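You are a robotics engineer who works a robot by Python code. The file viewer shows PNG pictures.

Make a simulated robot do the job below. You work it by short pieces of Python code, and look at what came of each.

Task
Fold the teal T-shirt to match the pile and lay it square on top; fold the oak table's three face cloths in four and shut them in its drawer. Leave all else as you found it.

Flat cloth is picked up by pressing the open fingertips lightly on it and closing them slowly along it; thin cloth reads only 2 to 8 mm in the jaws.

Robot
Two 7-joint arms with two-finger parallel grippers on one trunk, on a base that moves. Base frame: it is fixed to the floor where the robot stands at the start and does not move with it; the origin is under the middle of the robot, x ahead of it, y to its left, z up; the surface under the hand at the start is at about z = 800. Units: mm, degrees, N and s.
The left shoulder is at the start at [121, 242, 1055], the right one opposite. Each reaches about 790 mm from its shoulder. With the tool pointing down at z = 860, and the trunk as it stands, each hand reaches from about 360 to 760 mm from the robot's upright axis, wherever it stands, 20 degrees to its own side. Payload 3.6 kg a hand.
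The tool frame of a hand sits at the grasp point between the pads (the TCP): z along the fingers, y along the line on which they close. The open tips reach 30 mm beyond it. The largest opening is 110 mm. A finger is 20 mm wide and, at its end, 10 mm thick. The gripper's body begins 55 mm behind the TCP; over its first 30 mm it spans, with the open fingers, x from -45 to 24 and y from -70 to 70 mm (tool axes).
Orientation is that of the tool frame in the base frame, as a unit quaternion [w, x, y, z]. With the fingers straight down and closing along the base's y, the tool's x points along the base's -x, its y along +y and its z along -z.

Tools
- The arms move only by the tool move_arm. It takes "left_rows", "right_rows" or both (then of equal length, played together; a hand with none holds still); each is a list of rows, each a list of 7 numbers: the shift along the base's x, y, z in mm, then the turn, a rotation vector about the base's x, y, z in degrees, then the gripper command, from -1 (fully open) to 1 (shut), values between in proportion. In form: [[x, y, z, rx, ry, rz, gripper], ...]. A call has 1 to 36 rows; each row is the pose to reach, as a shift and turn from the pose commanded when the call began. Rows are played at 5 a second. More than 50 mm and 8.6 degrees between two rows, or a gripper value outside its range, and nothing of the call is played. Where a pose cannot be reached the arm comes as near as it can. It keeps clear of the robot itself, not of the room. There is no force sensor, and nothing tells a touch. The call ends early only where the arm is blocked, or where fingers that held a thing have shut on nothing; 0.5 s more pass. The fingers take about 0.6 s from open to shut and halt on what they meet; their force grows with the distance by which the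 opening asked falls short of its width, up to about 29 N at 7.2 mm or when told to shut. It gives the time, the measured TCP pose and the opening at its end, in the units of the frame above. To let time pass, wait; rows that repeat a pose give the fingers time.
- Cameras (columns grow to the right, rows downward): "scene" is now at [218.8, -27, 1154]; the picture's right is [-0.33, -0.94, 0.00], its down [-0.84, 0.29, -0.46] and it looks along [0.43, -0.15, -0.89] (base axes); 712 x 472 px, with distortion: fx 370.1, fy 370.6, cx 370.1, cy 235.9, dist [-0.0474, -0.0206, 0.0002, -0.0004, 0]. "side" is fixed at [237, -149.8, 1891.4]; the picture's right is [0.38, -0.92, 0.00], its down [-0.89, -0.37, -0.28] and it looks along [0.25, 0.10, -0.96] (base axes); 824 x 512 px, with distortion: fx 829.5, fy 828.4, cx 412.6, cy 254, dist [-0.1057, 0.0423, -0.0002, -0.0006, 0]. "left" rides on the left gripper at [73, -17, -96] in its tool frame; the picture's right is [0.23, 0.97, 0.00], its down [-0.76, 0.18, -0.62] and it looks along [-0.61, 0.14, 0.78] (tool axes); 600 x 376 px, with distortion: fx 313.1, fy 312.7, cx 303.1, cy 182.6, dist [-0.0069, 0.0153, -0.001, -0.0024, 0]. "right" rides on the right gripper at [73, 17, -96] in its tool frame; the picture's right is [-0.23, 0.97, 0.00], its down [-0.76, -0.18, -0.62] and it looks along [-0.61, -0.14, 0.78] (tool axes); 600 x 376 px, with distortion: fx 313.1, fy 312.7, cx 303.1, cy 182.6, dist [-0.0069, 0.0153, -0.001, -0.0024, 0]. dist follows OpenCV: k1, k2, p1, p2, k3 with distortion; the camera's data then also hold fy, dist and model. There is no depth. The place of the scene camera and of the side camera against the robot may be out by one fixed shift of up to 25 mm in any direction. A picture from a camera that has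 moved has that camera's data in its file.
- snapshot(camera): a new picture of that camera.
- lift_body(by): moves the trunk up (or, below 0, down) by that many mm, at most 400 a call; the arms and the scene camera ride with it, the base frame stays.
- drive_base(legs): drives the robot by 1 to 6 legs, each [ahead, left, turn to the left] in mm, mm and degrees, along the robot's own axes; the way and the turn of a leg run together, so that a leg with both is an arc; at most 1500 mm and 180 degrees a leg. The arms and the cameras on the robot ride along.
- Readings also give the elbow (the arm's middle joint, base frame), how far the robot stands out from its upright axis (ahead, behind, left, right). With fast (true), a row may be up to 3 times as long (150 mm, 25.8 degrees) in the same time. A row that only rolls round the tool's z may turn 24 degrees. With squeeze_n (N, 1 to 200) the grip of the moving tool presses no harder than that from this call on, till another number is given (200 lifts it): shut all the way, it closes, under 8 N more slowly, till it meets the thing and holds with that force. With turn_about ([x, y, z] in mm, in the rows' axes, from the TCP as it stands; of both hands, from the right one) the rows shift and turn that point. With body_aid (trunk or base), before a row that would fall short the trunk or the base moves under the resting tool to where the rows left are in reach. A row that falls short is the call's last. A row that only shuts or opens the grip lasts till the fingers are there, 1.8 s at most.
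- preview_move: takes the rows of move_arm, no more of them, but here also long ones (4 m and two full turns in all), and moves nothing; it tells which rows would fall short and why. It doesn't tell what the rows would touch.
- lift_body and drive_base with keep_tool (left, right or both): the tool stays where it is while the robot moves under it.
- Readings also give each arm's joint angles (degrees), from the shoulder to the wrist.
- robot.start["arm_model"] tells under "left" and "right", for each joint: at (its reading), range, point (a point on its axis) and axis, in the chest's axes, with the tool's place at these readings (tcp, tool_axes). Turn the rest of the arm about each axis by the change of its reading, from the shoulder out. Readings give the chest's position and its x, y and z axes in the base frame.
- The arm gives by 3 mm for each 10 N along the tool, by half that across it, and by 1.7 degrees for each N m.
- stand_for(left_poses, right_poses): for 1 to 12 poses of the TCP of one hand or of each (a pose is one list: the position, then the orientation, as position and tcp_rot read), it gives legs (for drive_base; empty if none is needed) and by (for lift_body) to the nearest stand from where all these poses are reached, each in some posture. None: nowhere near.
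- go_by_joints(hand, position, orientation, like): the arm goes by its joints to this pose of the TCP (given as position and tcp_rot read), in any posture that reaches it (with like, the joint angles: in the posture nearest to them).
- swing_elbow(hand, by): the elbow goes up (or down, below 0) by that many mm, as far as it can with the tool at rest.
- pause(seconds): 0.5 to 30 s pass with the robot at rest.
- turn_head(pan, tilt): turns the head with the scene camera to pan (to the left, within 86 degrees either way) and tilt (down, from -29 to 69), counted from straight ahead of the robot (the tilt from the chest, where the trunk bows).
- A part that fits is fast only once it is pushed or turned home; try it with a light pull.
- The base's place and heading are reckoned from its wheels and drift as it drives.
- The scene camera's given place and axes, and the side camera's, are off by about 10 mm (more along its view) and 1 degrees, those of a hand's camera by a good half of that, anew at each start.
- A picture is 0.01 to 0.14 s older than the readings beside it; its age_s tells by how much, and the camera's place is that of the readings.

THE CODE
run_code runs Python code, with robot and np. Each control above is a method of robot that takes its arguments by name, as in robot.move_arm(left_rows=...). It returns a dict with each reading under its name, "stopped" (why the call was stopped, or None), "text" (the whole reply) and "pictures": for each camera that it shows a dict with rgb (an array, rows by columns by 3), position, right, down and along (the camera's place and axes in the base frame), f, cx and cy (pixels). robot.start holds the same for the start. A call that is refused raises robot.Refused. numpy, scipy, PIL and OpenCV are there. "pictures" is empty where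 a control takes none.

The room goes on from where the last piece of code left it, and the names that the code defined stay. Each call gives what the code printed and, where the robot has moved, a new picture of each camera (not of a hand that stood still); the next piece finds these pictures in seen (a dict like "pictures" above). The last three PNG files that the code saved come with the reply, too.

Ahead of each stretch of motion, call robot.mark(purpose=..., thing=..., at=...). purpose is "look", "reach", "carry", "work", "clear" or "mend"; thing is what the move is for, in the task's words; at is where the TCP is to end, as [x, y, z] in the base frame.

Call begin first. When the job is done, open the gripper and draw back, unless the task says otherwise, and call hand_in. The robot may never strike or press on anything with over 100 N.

Request:
begin()

```text
The code runs in /workdir/runs/start0.
t: 0.0
left_position: [338.1, 74.8, 1042.7]
left_tcp_rot: [0.0, 0.0, 1.0, -0.003]
left_width: 110.2
left_joint angles: [149.5, 28.5, -93.7, 125.9, 161.2, -99.1, 123.8]
left_elbow: [333.1, 364.9, 1251.1]
right_position: [384.9, -241.0, 911.5]
right_tcp_rot: [-0.003, -0.005, 1.0, 0.0]
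right_width: 110.2
right_joint angles: [103.5, 63.5, -75.7, 138.4, 140.7, -122.6, 117.3]
right_elbow: [286.0, -507.9, 1054.0]
trunk travel left (down, up): [-174.0, 589.0]
robot x, y, heading: [-1.7, 2.4, 0.1]
stands out: [440.0, 270.0, 420.0, 570.0]
chest position: [102.4, -0.2, 1060.5]
chest axes: [[0.9591, 0.0, -0.2832], [0.0, 1.0, 0.0001], [0.2832, -0.0001, 0.9591]]
head pan, tilt: [-19.2, 62.8]
at 0 s; pictures: scene, right, left, side
```

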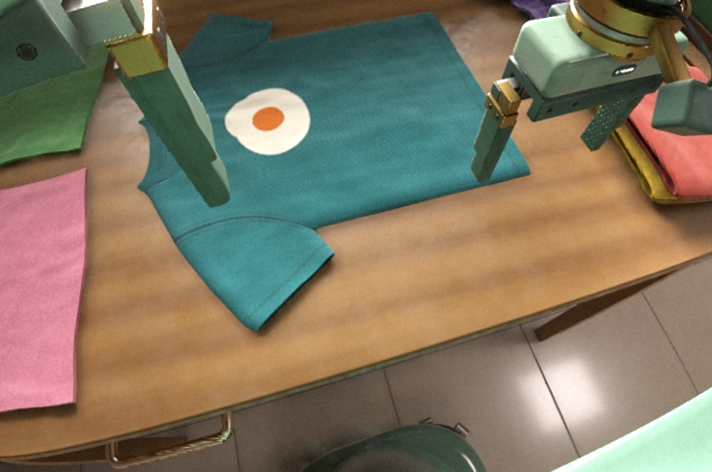

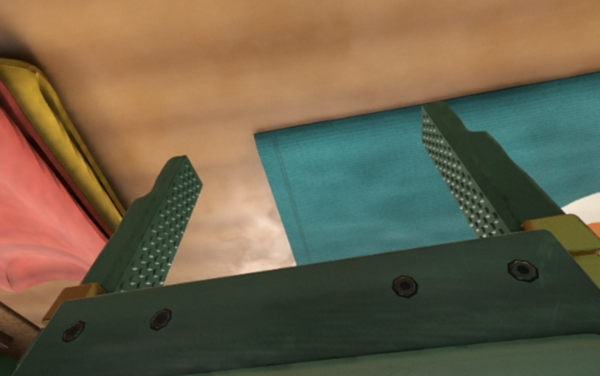

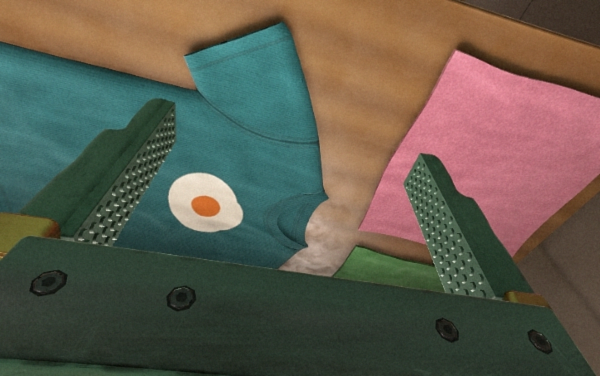

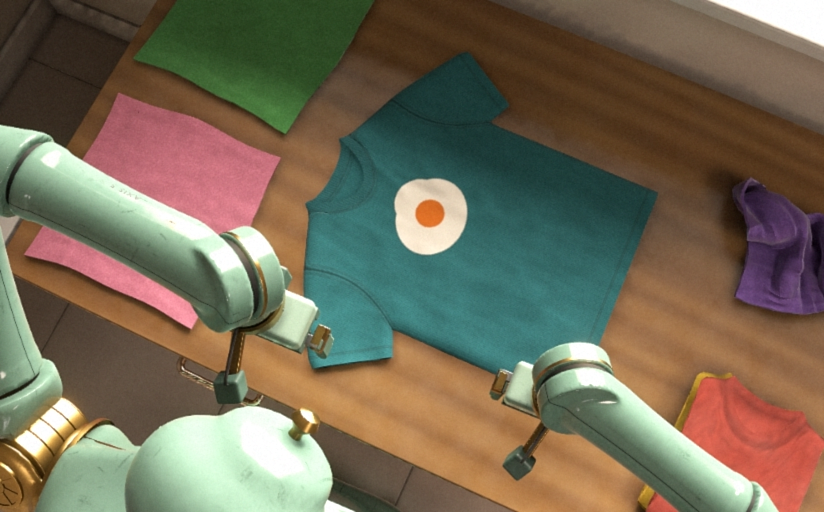

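```python
import numpy as np, cv2, json
from PIL import Image
from scipy.spatial.transform import Rotation as R
np.set_printoptions(precision=1, suppress=True, linewidth=160)
s=robot.start
for k,v in s.items():
    if k not in('pictures','text'): print(k, v)
for k,p in s['pictures'].items():
    print(k,{a:(b if a!='rgb' else b.shape) for a,b in p.items()})
print([m for m in dir(robot) if not m.startswith('_')])
```

```text
stopped None
t 0.0
left_position [338.1, 74.8, 1042.7]
left_tcp_rot [0.0, 0.0, 1.0, -0.003]
left_width 110.2
left_joint angles [149.5, 28.5, -93.7, 125.9, 161.2, -99.1, 123.8]
left_elbow [333.1, 364.9, 1251.1]
right_position [384.9, -241.0, 911.5]
right_tcp_rot [-0.003, -0.005, 1.0, 0.0]
right_width 110.2
right_joint angles [103.5, 63.5, -75.7, 138.4, 140.7, -122.6, 117.3]
right_elbow [286.0, -507.9, 1054.0]
trunk travel left (down, up) [-174.0, 589.0]
robot x, y, heading [-1.7, 2.4, 0.1]
stands out [440.0, 270.0, 420.0, 570.0]
chest position [102.4, -0.2, 1060.5]
chest axes [[0.9591, 0.0, -0.2832], [0.0, 1.0, 0.0001], [0.2832, -0.0001, 0.9591]]
head pan, tilt [-19.2, 62.8]
arm_model {'left': {'at': [149.53, 28.46, -93.69, 125.9, 161.2, -99.05, 123.81], 'range': [[-66.0, 170.0], [-23.0, 147.0], [-147.0, 147.0], [2.0, 144.0], [-164.0, 164.0], [-164.0, 164.0], [-172.0, 172.0]], 'point': [[19.3, 173.8, 0.1], [19.3, 241.8, 0.1], [61.0, 286.4, 71.1], [166.9, 364.9, 247.6], [180.6, 269.9, 259.2], [176.4, 76.0, 232.0], [192.1, 75.7, 179.3]], 'axis': [[0.0, -1.0, 0.0001], [-0.8622, 0.0001, 0.5066], [-0.4454, -0.4765, -0.758], [0.8449, 0.0565, -0.532], [0.0211, 0.9901, 0.1386], [-0.8312, 0.4848, 0.2723], [-0.2846, 0.0053, 0.9586]], 'slides': [False, False, False, False, False, False, False], 'tcp': [230.5, 75.0, 49.9], 'tool_axes': [[-0.9586, 0.0004, -0.2846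], [0.0019, 1.0, -0.005], [0.2846, -0.0053, -0.9586]]}, 'right': {'at': [103.52, 63.49, -75.66, 138.37, 140.71, -122.6, 117.28], 'range': [[-66.0, 170.0], [-23.0, 147.0], [-147.0, 147.0], [2.0, 144.0], [-164.0, 164.0], [-164.0, 164.0], [-172.0, 172.0]], 'point': [[19.3, -173.6, 0.1], [19.3, -241.6, 0.2], [59.9, -325.4, 10.0], [177.6, -508.2, 45.8], [221.2, -428.0, 77.4], [259.8, -240.7, 119.8], [275.1, -240.7, 67.0]], 'axis': [[0.0, -1.0, 0.0001], [0.2343, -0.0001, -0.9722], [0.434, -0.8948, 0.1047], [-0.4424, -0.1105, 0.89], [0.197, 0.9562, 0.2166], [0.8748, 0.4036, -0.268], [0.2777, -0.0005, -0.9607]], 'slides': [False, False, False, False, False, False, False], 'tcp': [312.6, -240.8, -62.7], 'tool_axes': [[-0.9606, -0.0091, -0.2776], [-0.0086, 1.0, -0.003], [0.2777, -0.0005, -0.9607]]}}
scene {'position': array([ 218.8,  -27. , 1154. ]), 'right': array([-0.3, -0.9,  0. ]), 'down': array([-0.8,  0.3, -0.5]), 'along': array([ 0.4, -0.2, -0.9]), 'f': 370.1, 'cx': 370.1, 'cy': 235.9, 'fy': 370.6, 'dist': array([-0., -0.,  0., -0.,  0.]), 'model': 'radial', 'age_s': 0.037, 'rgb': (472, 712, 3)}
right {'position': array([ 313. , -224.6, 1008. ]), 'right': array([ 0.2,  1. , -0. ]), 'down': array([ 0.8, -0.2,  0.6]), 'along': array([ 0.6, -0.1, -0.8]), 'f': 313.1, 'cx': 303.1, 'cy': 182.6, 'fy': 312.7, 'dist': array([-0.,  0., -0., -0.,  0.]), 'model': 'radial', 'age_s': 0.021, 'rgb': (376, 600, 3)}
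left {'position': array([ 265.7,   57.4, 1138.7]), 'right': array([-0.2,  1. , -0. ]), 'down': array([0.8, 0.2, 0.6]), 'along': array([ 0.6,  0.1, -0.8]), 'f': 313.1, 'cx': 303.1, 'cy': 182.6, 'fy': 312.7, 'dist': array([-0.,  0., -0., -0.,  0.]), 'model': 'radial', 'age_s': 0.026, 'rgb': (376, 600, 3)}
side {'position': array([ 237. , -149.8, 1891.4]), 'right': array([ 0.4, -0.9,  0. ]), 'down': array([-0.9, -0.4, -0.3]), 'along': array([ 0.3,  0.1, -1. ]), 'f': 829.5, 'cx': 412.6, 'cy': 254.0, 'fy': 828.4, 'dist': array([-0.1,  0. , -0. , -0. ,  0. ]), 'model': 'radial', 'age_s': 0.047, 'rgb': (512, 824, 3)}
['Refused', 'start']
at 0 s; pictures: none, as the robot has not moved
```

```python
np.set_printoptions(precision=3, suppress=True, linewidth=160)
def K(p): return np.array([[p['f'],0,p['cx']],[0,p.get('fy',p['f']),p['cy']],[0,0,1.]])
def Rm(p): return np.array([p['right'],p['down'],p['along']],float)
def ray(p,uv):
    uv=np.array(uv,float).reshape(-1,1,2)
    n=cv2.undistortPointsIter(uv,K(p),np.array(p['dist'],float),None,None,(3,50,1e-9)).reshape(-1,2)
    d=np.c_[n,np.ones(len(n))]@Rm(p)
    return d/np.linalg.norm(d,axis=1,keepdims=True)
def onz(p,uv,z=800):
    d=ray(p,uv); o=np.array(p['position'],float)
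    return o+d*((z-o[2])/d[:,2])[:,None]
def proj(p,X):
    X=np.array(X,float).reshape(-1,3)
    c=(X-np.array(p['position']))@Rm(p).T
    uv,_=cv2.projectPoints(c.reshape(-1,1,3),np.zeros(3),np.zeros(3),K(p),np.array(p['dist'],float))
    return uv.reshape(-1,2)
def tri(obs):
    A=np.zeros((3,3));b=np.zeros(3)
    for p,uv in obs:
        d=ray(p,uv)[0];M=np.eye(3)-np.outer(d,d);A+=M;b+=M@np.array(p['position'])
    X=np.linalg.solve(A,b)
    res=[np.linalg.norm(np.cross(X-np.array(p['position']),ray(p,uv)[0])) for p,uv in obs]
    return X,np.round(res,1)
def ortho(p,x0,x1,y0,y1,z=800,s=1.0,grid=50,name=None):
    # top view: up=+x, left=+y
    H=int((x1-x0)*s);W=int((y1-y0)*s)
    xs=x1-(np.arange(H)+.5)/s; ys=y1-(np.arange(W)+.5)/s
    X,Y=np.meshgrid(xs,ys,indexing='ij')
    P=np.c_[X.ravel(),Y.ravel(),np.full(X.size,z)]
    c=(P-np.array(p['position']))@Rm(p).T
    uv=proj(p,P).astype(np.float32)
    bad=(c[:,2]<=1)|(np.hypot(c[:,0],c[:,1])/np.maximum(c[:,2],1e-6)>1.45)
    uv[bad]=-10
    im=cv2.remap(p['rgb'],uv[:,0].reshape(H,W),uv[:,1].reshape(H,W),cv2.INTER_CUBIC)
    im=np.ascontiguousarray(im)
    if grid:
        ov=im.copy()
        for x in np.arange(np.ceil(x0/grid)*grid,x1,grid):
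            r=int((x1-x)*s);cv2.line(ov,(0,r),(W,r),(255,255,255),1)
        for y in np.arange(np.ceil(y0/grid)*grid,y1,grid):
            r=int((y1-y)*s);cv2.line(ov,(r,0),(r,H),(255,255,255),1)
        im=cv2.addWeighted(ov,.25,im,.75,0)
        for x in np.arange(np.ceil(x0/grid)*grid,x1,grid):
            r=int((x1-x)*s);cv2.putText(im,str(int(x)),(2,r-2),0,.38,(255,255,0),1)
        for y in np.arange(np.ceil(y0/grid)*grid,y1,grid):
            r=int((y1-y)*s);cv2.putText(im,str(int(y)),(r+2,11),0,.38,(255,255,0),1)
    if name: Image.fromarray(im).save(name)
    return im
def crop(p,u0,v0,u1,v1,s=3,name='crop.png'):
    im=cv2.resize(p['rgb'][v0:v1,u0:u1],None,fx=s,fy=s,interpolation=cv2.INTER_CUBIC)
    Image.fromarray(im).save(name)
P0=robot.start['pictures']
ortho(P0['side'],150,950,-700,600,s=1,name='a.png')
ortho(P0['scene'],150,950,-700,600,s=1,name='b.png')
crop(P0['side'],600,150,824,512,3,'c.png')
for nm,obs in {
 'sleeve tip':[(P0['scene'],(258,331)),(P0['side'],(313,368)),(P0['left'],(283,22))],
 'sleeve in':[(P0['scene'],(335,254)),(P0['side'],(392,357)),(P0['left'],(185,56))],
 'yolk':[(P0['scene'],(267,118)),(P0['side'],(429.5,213)),(P0['left'],(205.5,206))],
 'pink':[(P0['scene'],(86,168)),(P0['side'],(280,156)),(P0['left'],(358,230))],
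 'pink2':[(P0['scene'],(75,403)),(P0['side'],(192,328)),(P0['left'],(457,49))],
 'hem near':[(P0['scene'],(530,174)),(P0['right'],(254,134))],
 'hem far':[(P0['scene'],(433,13)),(P0['side'],(657,192))],
 'collar':[(P0['scene'],(138,187)),(P0['side'],(306,204)),(P0['left'],(328,197))],
}.items():
    print(nm,tri(obs),[onz(p,uv)[0].round(0) for p,uv in obs])
```

```text
sleeve tip (array([337.903,  47.337, 771.252]), array([ 6.7, 12.2,  6.7])) [array([329.,  48., 800.]), array([331.,  31., 800.]), array([337.,  52., 800.])]
sleeve in (array([394.204, -50.653, 774.781]), array([4.4, 9.5, 7.3])) [array([382., -45., 800.]), array([384., -60., 800.]), array([392., -41., 800.])]
yolk (array([593.43 , -19.478, 803.724]), array([ 2.6, 11.7,  9.8])) [array([596., -17., 800.]), array([590., -30., 800.]), array([605., -13., 800.])]
pink (array([581.048, 203.6  , 817.39 ]), array([ 2.8, 10.2,  9.6])) [array([596., 215., 800.]), array([588., 199., 800.]), array([602., 223., 800.])]
pink2 (array([310.097, 196.321, 847.208]), array([ 6.7,  8.2, 10.2])) [array([317., 226., 800.]), array([317., 204., 800.]), array([321., 232., 800.])]
hem near (array([ 401.214, -279.468,  821.514]), array([6.1, 6.1])) [array([ 406., -294.,  800.]), array([ 419., -286.,  800.])]
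hem far (array([ 742.745, -316.849,  796.456]), array([1.1, 1.1])) [array([ 737., -315.,  800.]), array([ 742., -315.,  800.])]
collar (array([532.625, 143.323, 812.534]), array([ 2.5, 11.9, 10.3])) [array([542., 151., 800.]), array([536., 134., 800.]), array([546., 158., 800.])]
at 0 s; pictures: a.png, b.png, c.png
```

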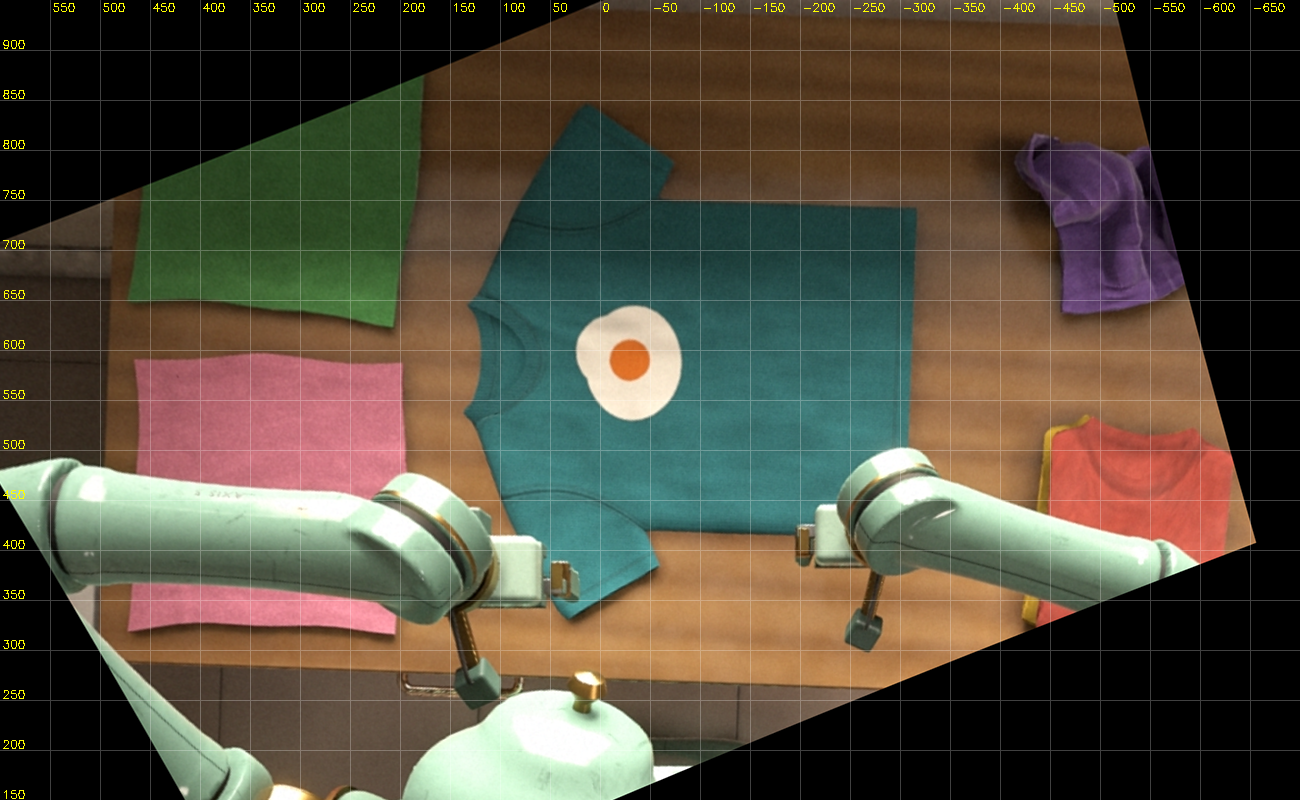

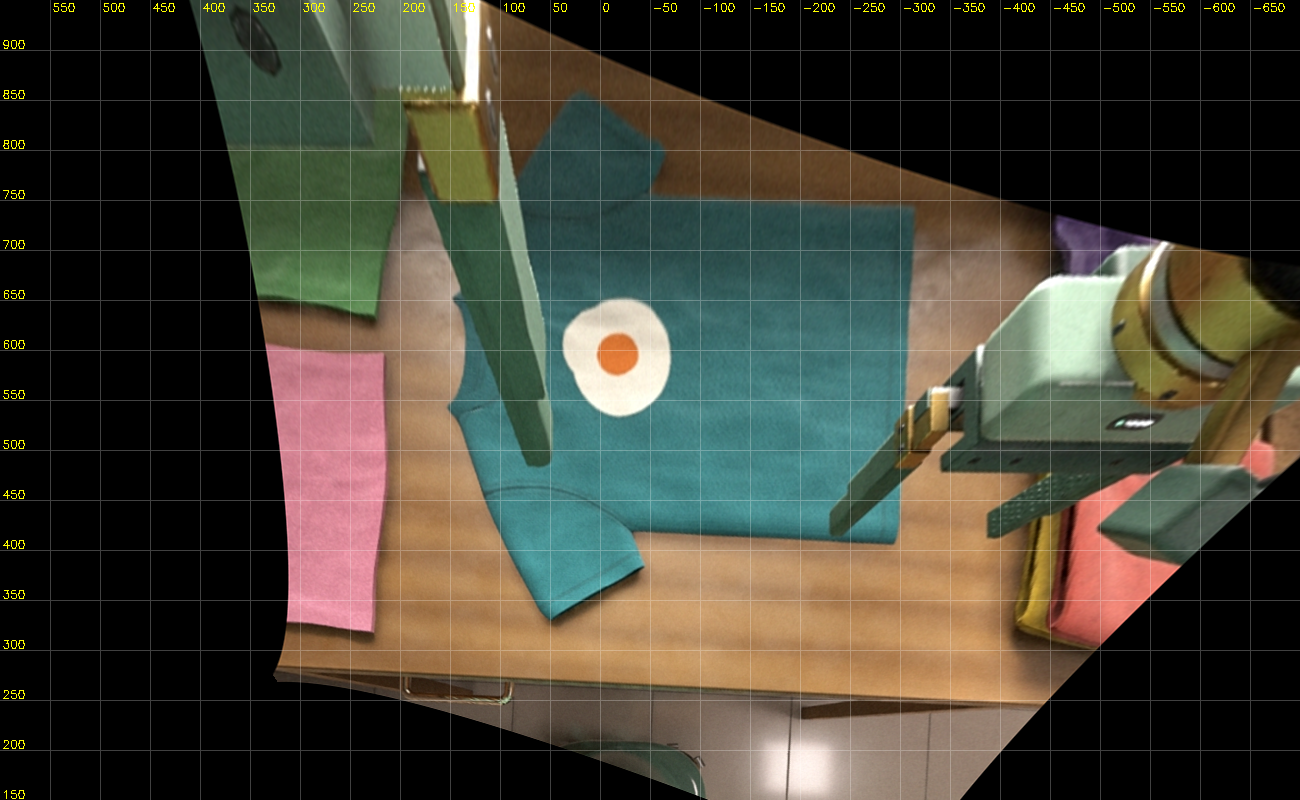

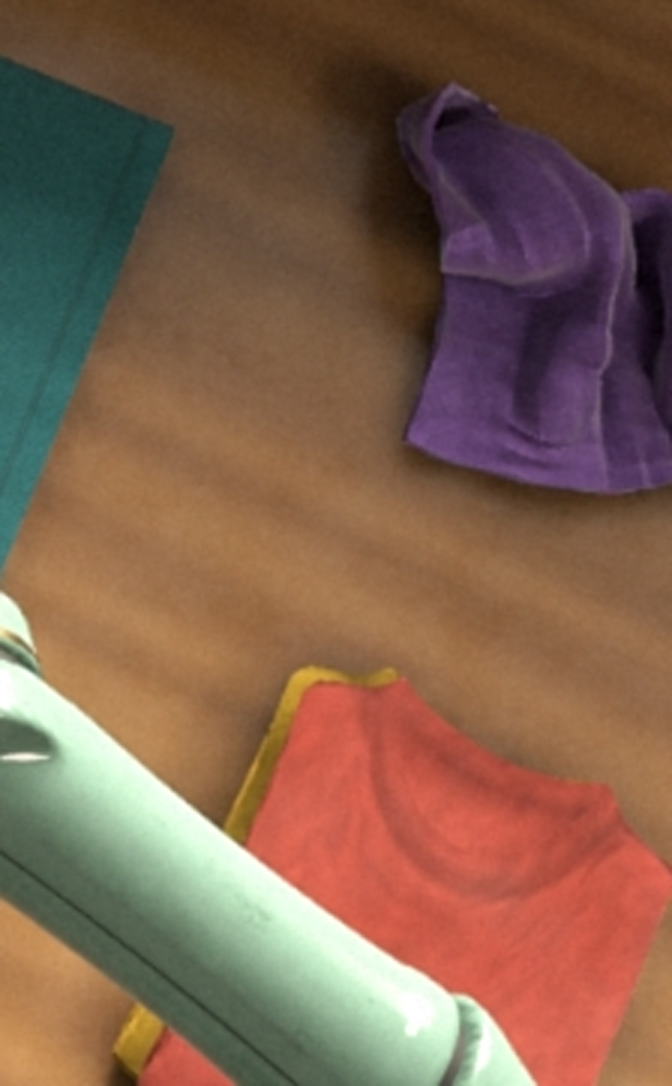

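```python
robot.mark(purpose="look",thing="pile and face cloths on the oak table",at=[385,-241,911])
r=robot.turn_head(pan=-55,tilt=38)
L1=r['pictures']['scene'] if r['pictures'] else robot.snapshot(camera='scene')['pictures']['scene']
Image.fromarray(cv2.resize(L1['rgb'],None,fx=2,fy=2,interpolation=cv2.INTER_CUBIC)).save('a.png')
print(r['text'])
```

```text
t: 1.4
left_position: [338.1, 74.8, 1042.7]
left_tcp_rot: [0.0, 0.0, 1.0, -0.003]
left_width: 110.2
left_joint angles: [149.5, 28.5, -93.7, 125.9, 161.2, -99.1, 123.8]
left_elbow: [333.1, 364.9, 1251.1]
right_position: [384.9, -241.0, 911.5]
right_tcp_rot: [-0.003, -0.005, 1.0, 0.0]
right_width: 110.2
right_joint angles: [103.5, 63.5, -75.7, 138.4, 140.7, -122.6, 117.3]
right_elbow: [286.0, -507.9, 1054.0]
trunk travel left (down, up): [-174.0, 589.0]
robot x, y, heading: [-1.7, 2.4, 0.1]
stands out: [440.0, 270.0, 420.0, 570.0]
chest position: [102.4, -0.2, 1060.5]
chest axes: [[0.9591, 0.0, -0.2832], [0.0, 1.0, 0.0001], [0.2832, -0.0001, 0.9591]]
head pan, tilt: [-55.1, 38.1]
at 1 s; pictures: scene, side, a.png
```

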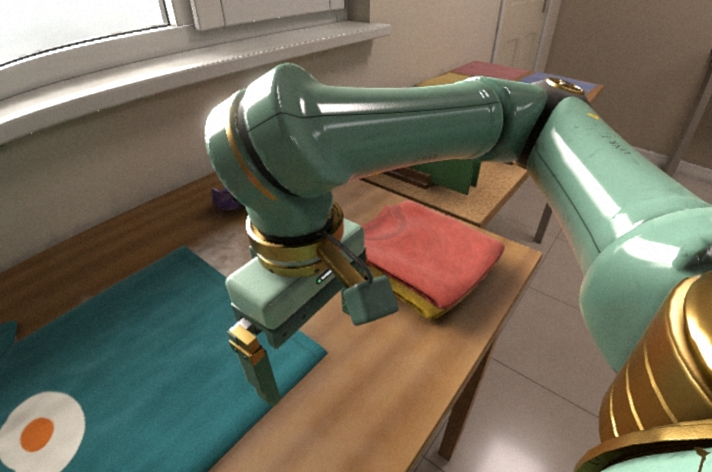

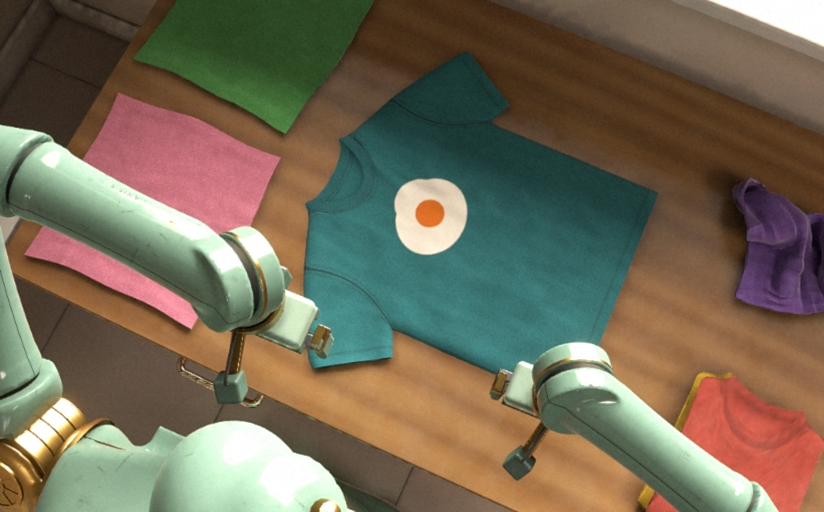

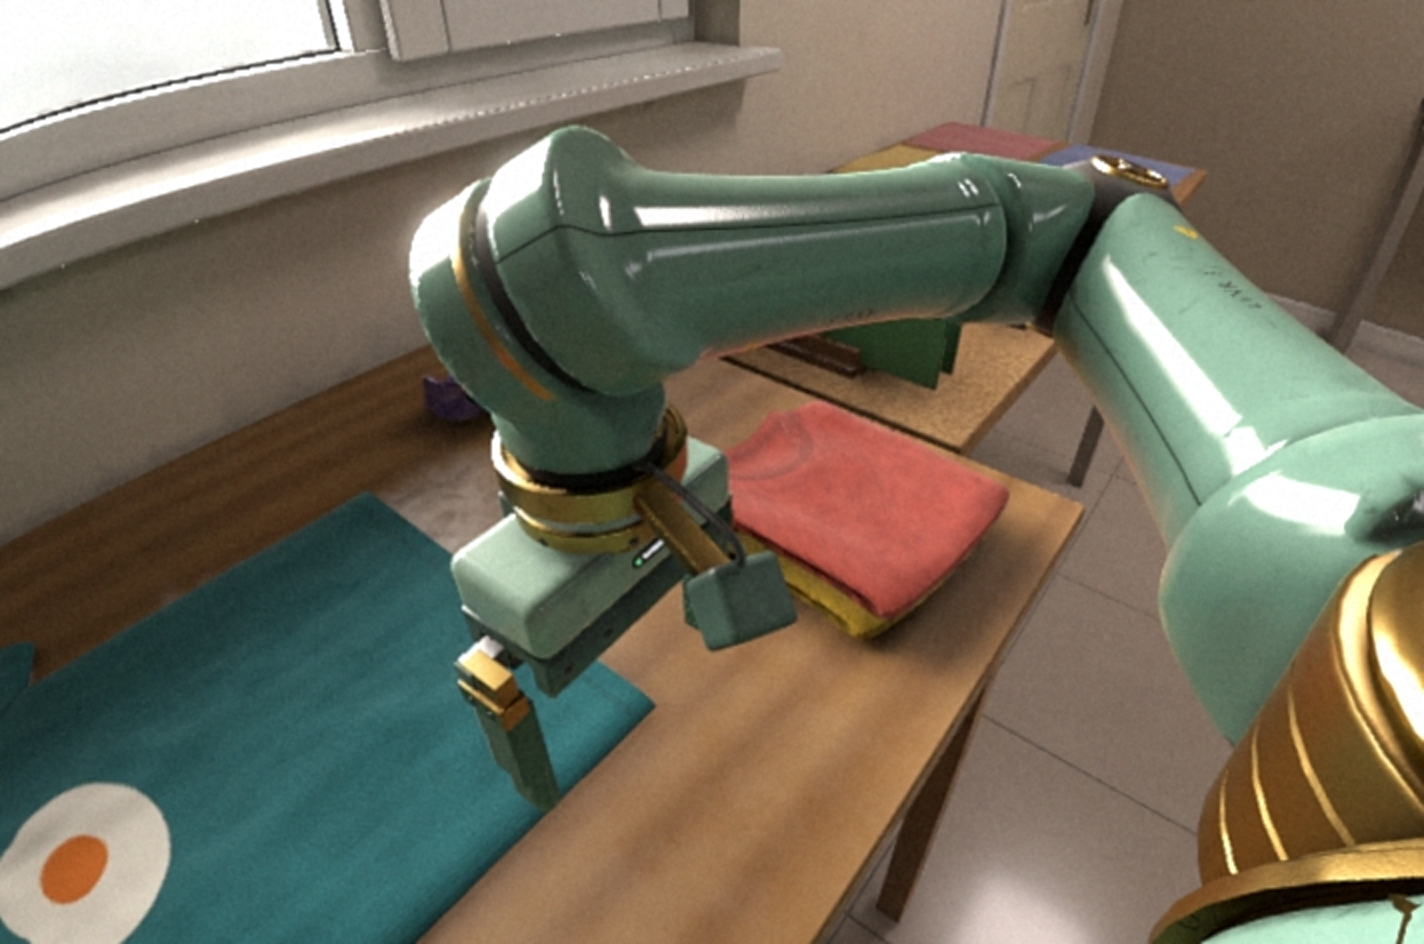

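```python
crop(L1,330,30,630,260,4,'a.png')
robot.mark(purpose="look",thing="oak table's face cloths and drawer",at=[338,75,1043])
r=robot.turn_head(pan=55,tilt=40)
L2=r['pictures']['scene']
Image.fromarray(cv2.resize(L2['rgb'],None,fx=2,fy=2,interpolation=cv2.INTER_CUBIC)).save('b.png')
ortho(L1,150,950,-1000,0,z=800,s=1,name='c.png')
```

```text
Traceback (most recent call last):
  File "code4", line 5, in <module>
    L2=r['pictures']['scene']
       ~~~~~~~~~~~~~^^^^^^^^^
KeyError: 'scene'
at 4 s; pictures: scene, side, a.png
```

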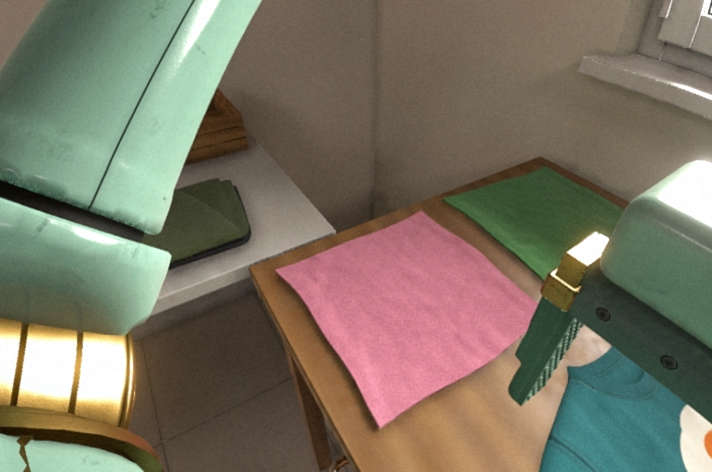

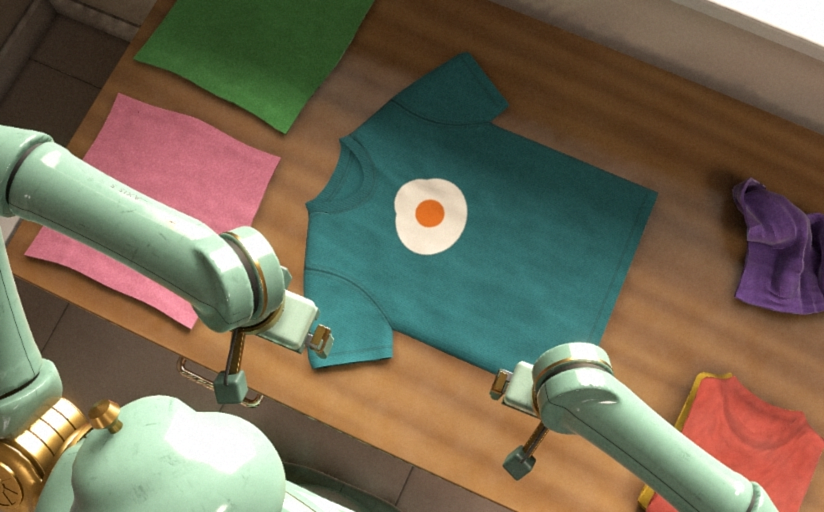

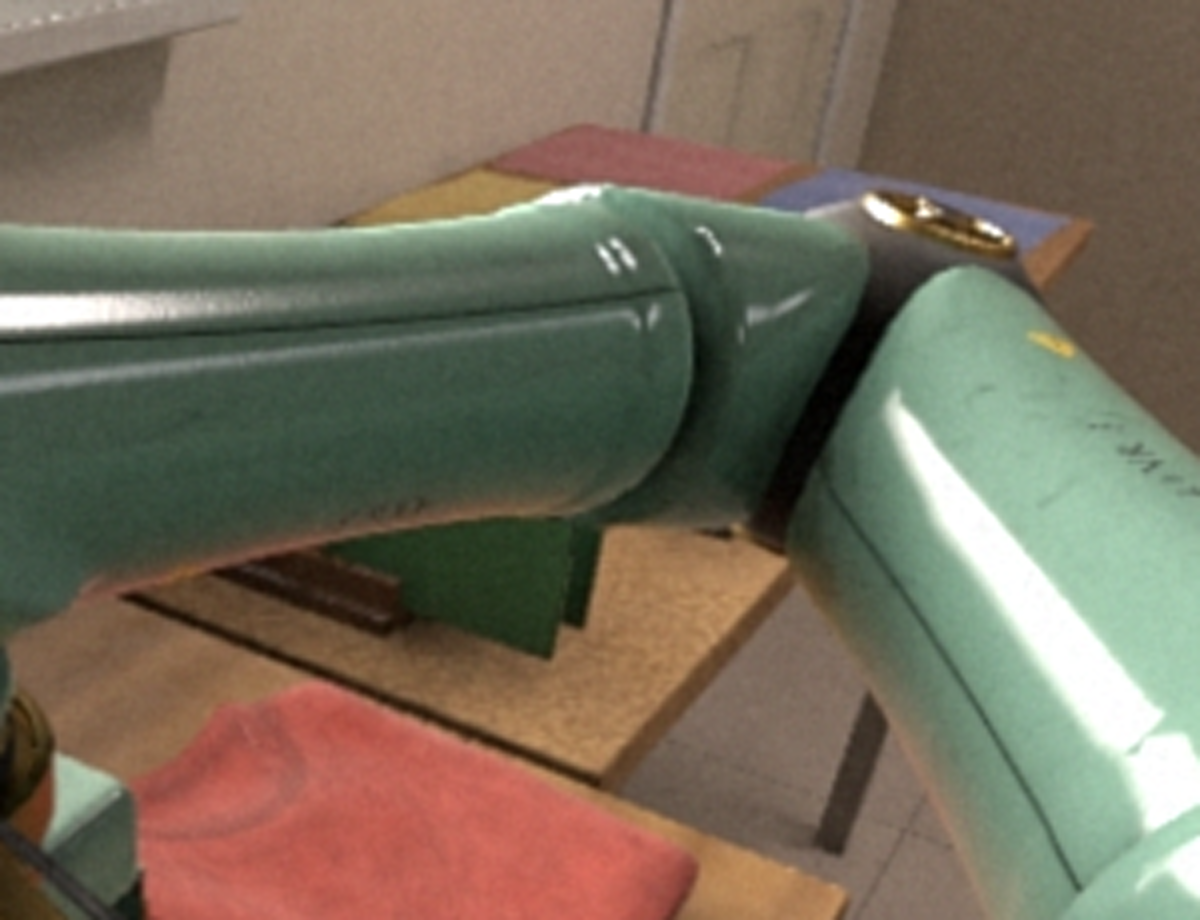

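```python
import time
L2=seen['scene']
ortho(L1,150,750,-900,-200,z=835,s=1.5,name='a.png')
from scipy.spatial.transform import Slerp
def q2R(q): return R.from_quat([q[1],q[2],q[3],q[0]])
def R2q(r):
    x,y,z,w=r.as_quat(); return [float(w),float(x),float(y),float(z)]
DOWN=R.from_matrix(np.array([[-1,0,0],[0,1,0],[0,0,-1.]]))
def ori(yaw=0,lean=0,leandir=180):
    # yaw about z from the default; lean: gripper body leans toward azimuth leandir by lean degrees
    a=np.radians(leandir); ax=np.array([-np.sin(a),np.cos(a),0])
    return R.from_rotvec(ax*np.radians(lean))*R.from_euler('z',yaw,degrees=True)*DOWN
def g_of(w): return float(np.clip(1-2*w/110.,-1,1))
S={'left':dict(p=np.array(s['left_position'],float),r=q2R(s['left_tcp_rot']),g=-1.),
   'right':dict(p=np.array(s['right_position'],float),r=q2R(s['right_tcp_rot']),g=-1.)}
LAST=dict(s)
def rows_of(h,poses):
    p0,r0=S[h]['p'],S[h]['r']
    return [[*map(float,np.array(p)-p0),*map(float,np.degrees((r*r0.inv()).as_rotvec())),float(g)] for p,r,g in poses]
def pv(left=None,right=None):
    kw={}
    if left: kw['left_rows']=rows_of('left',left)
    if right: kw['right_rows']=rows_of('right',right)
    try:
        r=robot.preview_move(**kw); print(r['text']); return r
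    except robot.Refused as e: print('REFUSED',e)
for yl in (90,-90):
    print('--- left yaw',yl); pv(left=[([680,110,900],ori(yl),0),([680,110,830],ori(yl),0),([680,110,1150],ori(yl),0),([750,110,1170],ori(yl),0),([400,110,840],ori(yl,30),0)])
    print('--- right yaw',yl); pv(right=[([665,-280,900],ori(yl),0),([665,-280,830],ori(yl),0),([665,-280,1150],ori(yl),0),([750,-280,1170],ori(yl),0),([400,-280,840],ori(yl,30),0)])
```

```text
--- left yaw 90
left hand would fall short: row 3, 4, 5 (row 3: the arm is stretched; short by 98.0 mm and 0.0 degrees; the last pose is in reach with the trunk moved by 50.0 mm; with body_aid the robot looks for a place from which the rows are in reach)
--- right yaw 90
right hand would fall short: row 3, 4, 5 (row 3: the arm is stretched; short by 24.0 mm and 0.0 degrees; the last pose is in reach with the trunk moved by 100.0 mm; with body_aid the robot looks for a place from which the rows are in reach)
--- left yaw -90
left hand would fall short: row 3, 4, 5 (row 3: the arm is stretched; short by 96.0 mm and 0.0 degrees; the last pose is in reach with the trunk moved by 50.0 mm; with body_aid the robot looks for a place from which the rows are in reach)
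--- right yaw -90
right hand would fall short: row 3, 4, 5 (row 3: the arm is stretched; short by 24.0 mm and 0.0 degrees; the last pose is in reach with the trunk moved by 100.0 mm; with body_aid the robot looks for a place from which the rows are in reach)
at 4 s; pictures: scene, side, a.png
```

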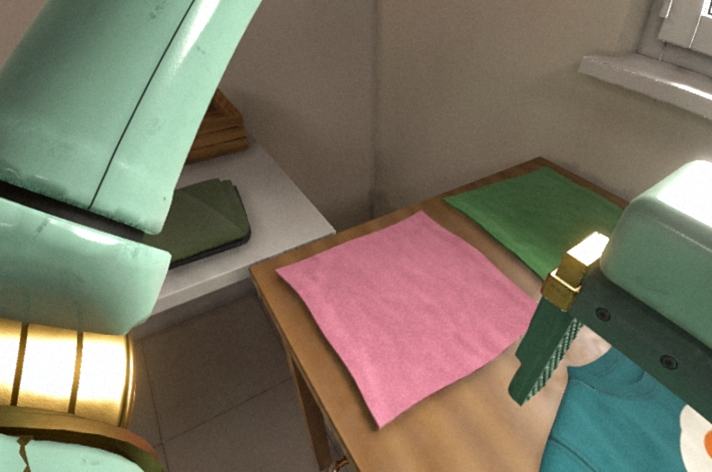

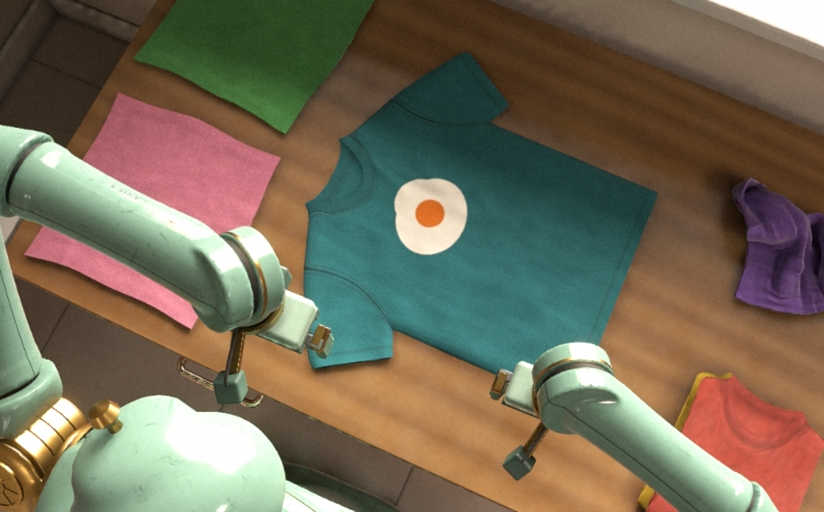

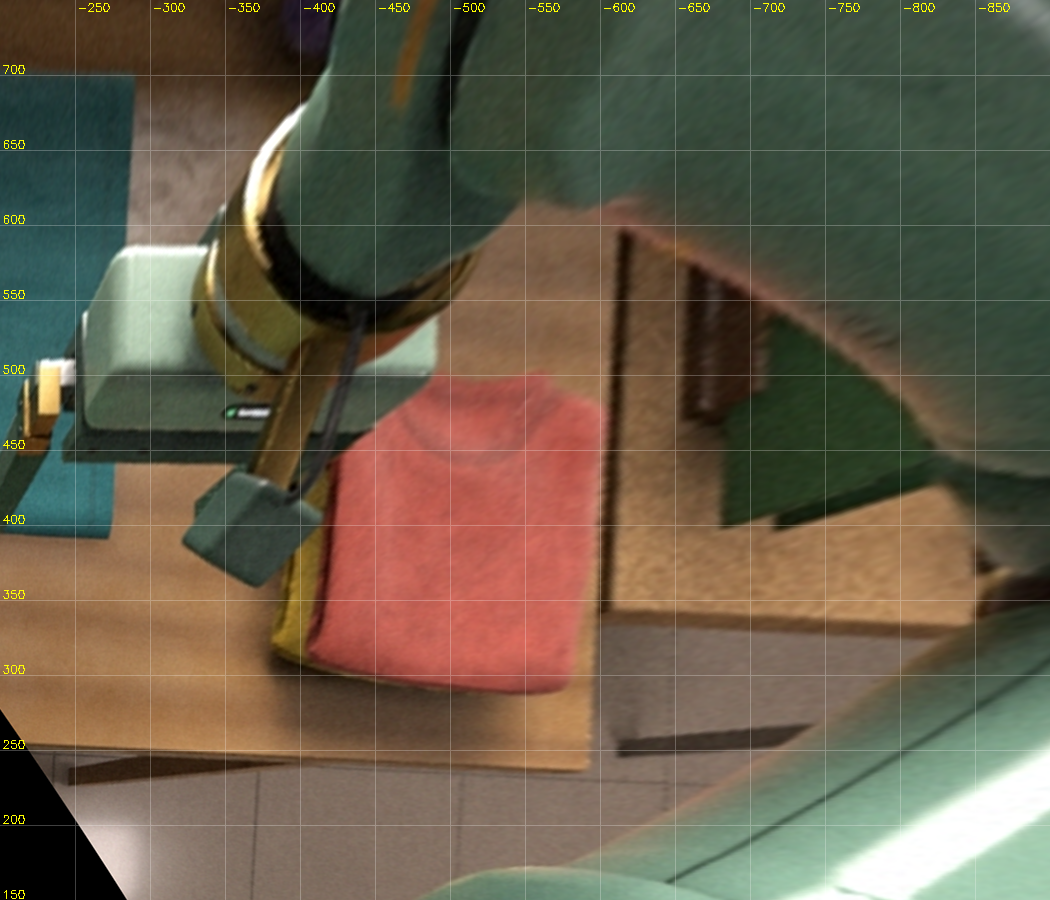

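```python
LOG=[]
def smooth(t): return t*t*(3-2*t)
def mv(left=None,right=None,**kw):
    global LAST
    if left and right: assert len(left)==len(right)
    if left: kw['left_rows']=rows_of('left',left)
    if right: kw['right_rows']=rows_of('right',right)
    r=robot.move_arm(**kw); LAST=r
    for h,ps in (('left',left),('right',right)):
        if ps:
            p,rr,g=ps[-1]; S[h]=dict(p=np.array(p,float),r=rr,g=g)
            m=np.array(r[h+'_position']); 
            print(h,'cmd',np.round(p,1),'err',np.round(m-p,1),'rot err',np.round(np.degrees((q2R(r[h+'_tcp_rot'])*rr.inv()).as_rotvec()),1),'w',r[h+'_width'],'q',r[h+'_joint angles'])
    print('t',r['t'],'stopped',r['stopped'],'chest',r['chest position'])
    if r['stopped'] or 'short' in r['text']: print(r['text'])
    return r
from scipy.interpolate import PchipInterpolator
def path(h,wps,n,ease=True,start=None):
    # wps: list of (p,r,g[,t]); flowing curve through them, n rows
    st=start or (S[h]['p'],S[h]['r'],S[h]['g'])
    pts=[st]+[w[:3] for w in wps]
    P=np.array([np.array(w[0],float) for w in pts]); Rs=R.concatenate([w[1] for w in pts]); G=np.array([w[2] for w in pts],float)
    if all(len(w)==4 for w in wps): T=np.array([0]+[w[3] for w in wps],float)
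    else:
        d=[max(np.linalg.norm(P[i+1]-P[i]),np.degrees((Rs[i+1]*Rs[i].inv()).magnitude())*5.8,1) for i in range(len(P)-1)]
        T=np.r_[0,np.cumsum(d)]
    T=T/T[-1]
    u=np.arange(1,n+1)/n
    if ease: u=0.5*u+0.5*smooth(u)
    f=PchipInterpolator(T,P) if len(T)>2 else (lambda t: P[0]+np.outer(t,P[1]-P[0]))
    PP=f(u); RR=Slerp(T,Rs)(np.clip(u,0,1)); GG=np.interp(u,T,G)
    return [(PP[i],RR[i],GG[i]) for i in range(n)]
def steps(h,ps,start=None):
    st=start or (S[h]['p'],S[h]['r'],0)
    a=[st]+ps
    return (round(max(np.linalg.norm(np.array(a[i+1][0])-a[i][0]) for i in range(len(ps))),1),round(max(np.degrees((a[i+1][1]*a[i][1].inv()).magnitude()) for i in range(len(ps))),1))
def auto(lw=None,rw=None,vmax=48,amax=8.3,nmin=1,ease=True):
    for n in range(nmin,120):
        L=path('left',lw,n,ease) if lw else None; Rr=path('right',rw,n,ease) if rw else None
        ok=True
        for h,x in(('left',L),('right',Rr)):
            if x:
                a,b=steps(h,x); ok&=(a<=vmax and b<=amax)
        if ok: return L,Rr
def go(lw=None,rw=None,vmax=48,amax=8.3,nmin=1,ease=True,**kw):
    L,Rr=auto(lw,rw,vmax,amax,nmin,ease); n=len(L or Rr)
    for i in range(0,n,36):
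        r=mv(L[i:i+36] if L else None,Rr[i:i+36] if Rr else None,**kw)
        if r['stopped']: break
    return r
def snap(c): return robot.snapshot(camera=c)['pictures'][c]
g50=g_of(50)
lw=[([688,112,885],ori(-90),g50)]; rw=[([673,-268,885],ori(90),g50)]
L,Rr=auto(lw,rw); pv(L,Rr)
robot.mark(purpose="reach",thing="teal T-shirt",at=[688,112,885])
robot.turn_head(pan=-22,tilt=42)
r=mv(L,Rr)
```

```text
every row is in reach
left cmd [688. 112. 885.] err [-0.6 -0.1  0.3] rot err [-0.2 -0.2  0.2] w 50.0 q [102.2, 6.7, -71.8, 42.9, 116.2, -122.1, -13.4]
right cmd [ 673. -268.  885.] err [-0.8 -0.2  0.6] rot err [-0.   0.2 -0.2] w 49.6 q [89.6, 24.0, -46.0, 58.8, 112.9, -144.2, -10.5]
t 9.8 stopped None chest [103.1, 0.2, 1060.1]
at 10 s; pictures: scene, right, left, side
```

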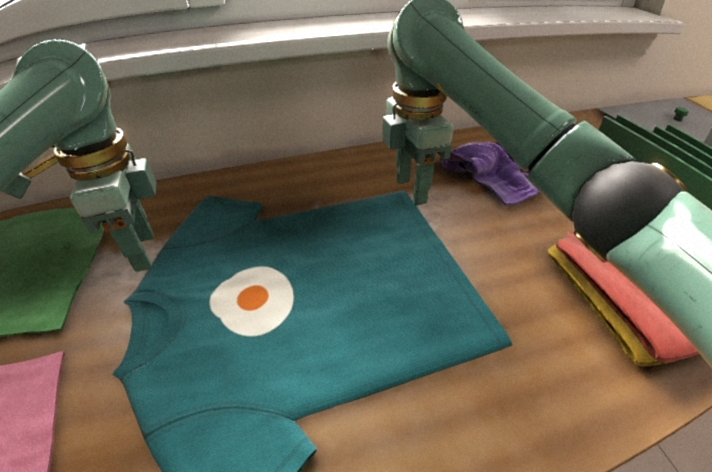

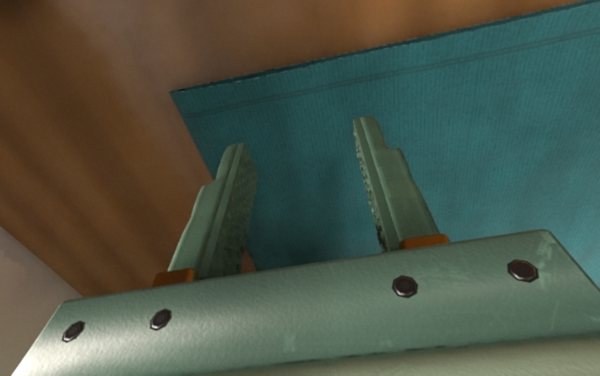

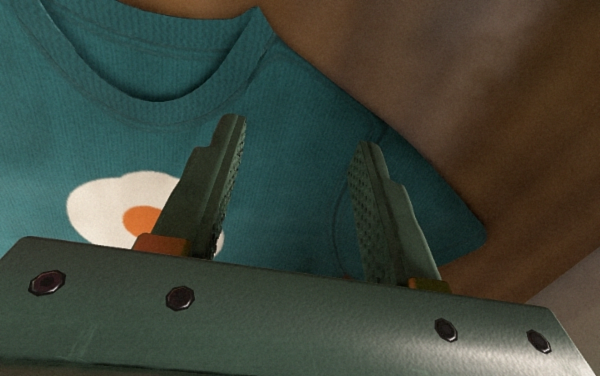

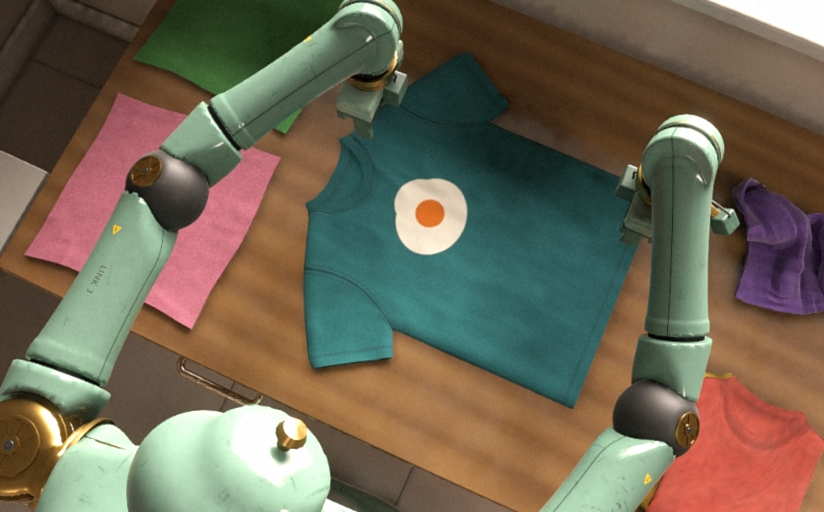

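```python
P1=dict(seen); R1=dict(LAST)
def big(p,name,s=2.4,grid=True):
    im=cv2.resize(p['rgb'],None,fx=s,fy=s,interpolation=cv2.INTER_CUBIC)
    im=(255*(im/255.)**0.75).astype(np.uint8)
    Image.fromarray(im).save(name)
big(P1['left'],'a.png',2.5);big(P1['right'],'b.png',2.5);big(P1['scene'],'c.png',2)
for c in P1: print(c,P1[c]['position'])
```

```text
scene [ 247.4  -42.7 1189. ]
right [ 655.6 -340.8  981.8]
left [670.3 184.2 980.9]
side [ 237.  -149.8 1891.4]
at 10 s; pictures: a.png, b.png, c.png
```

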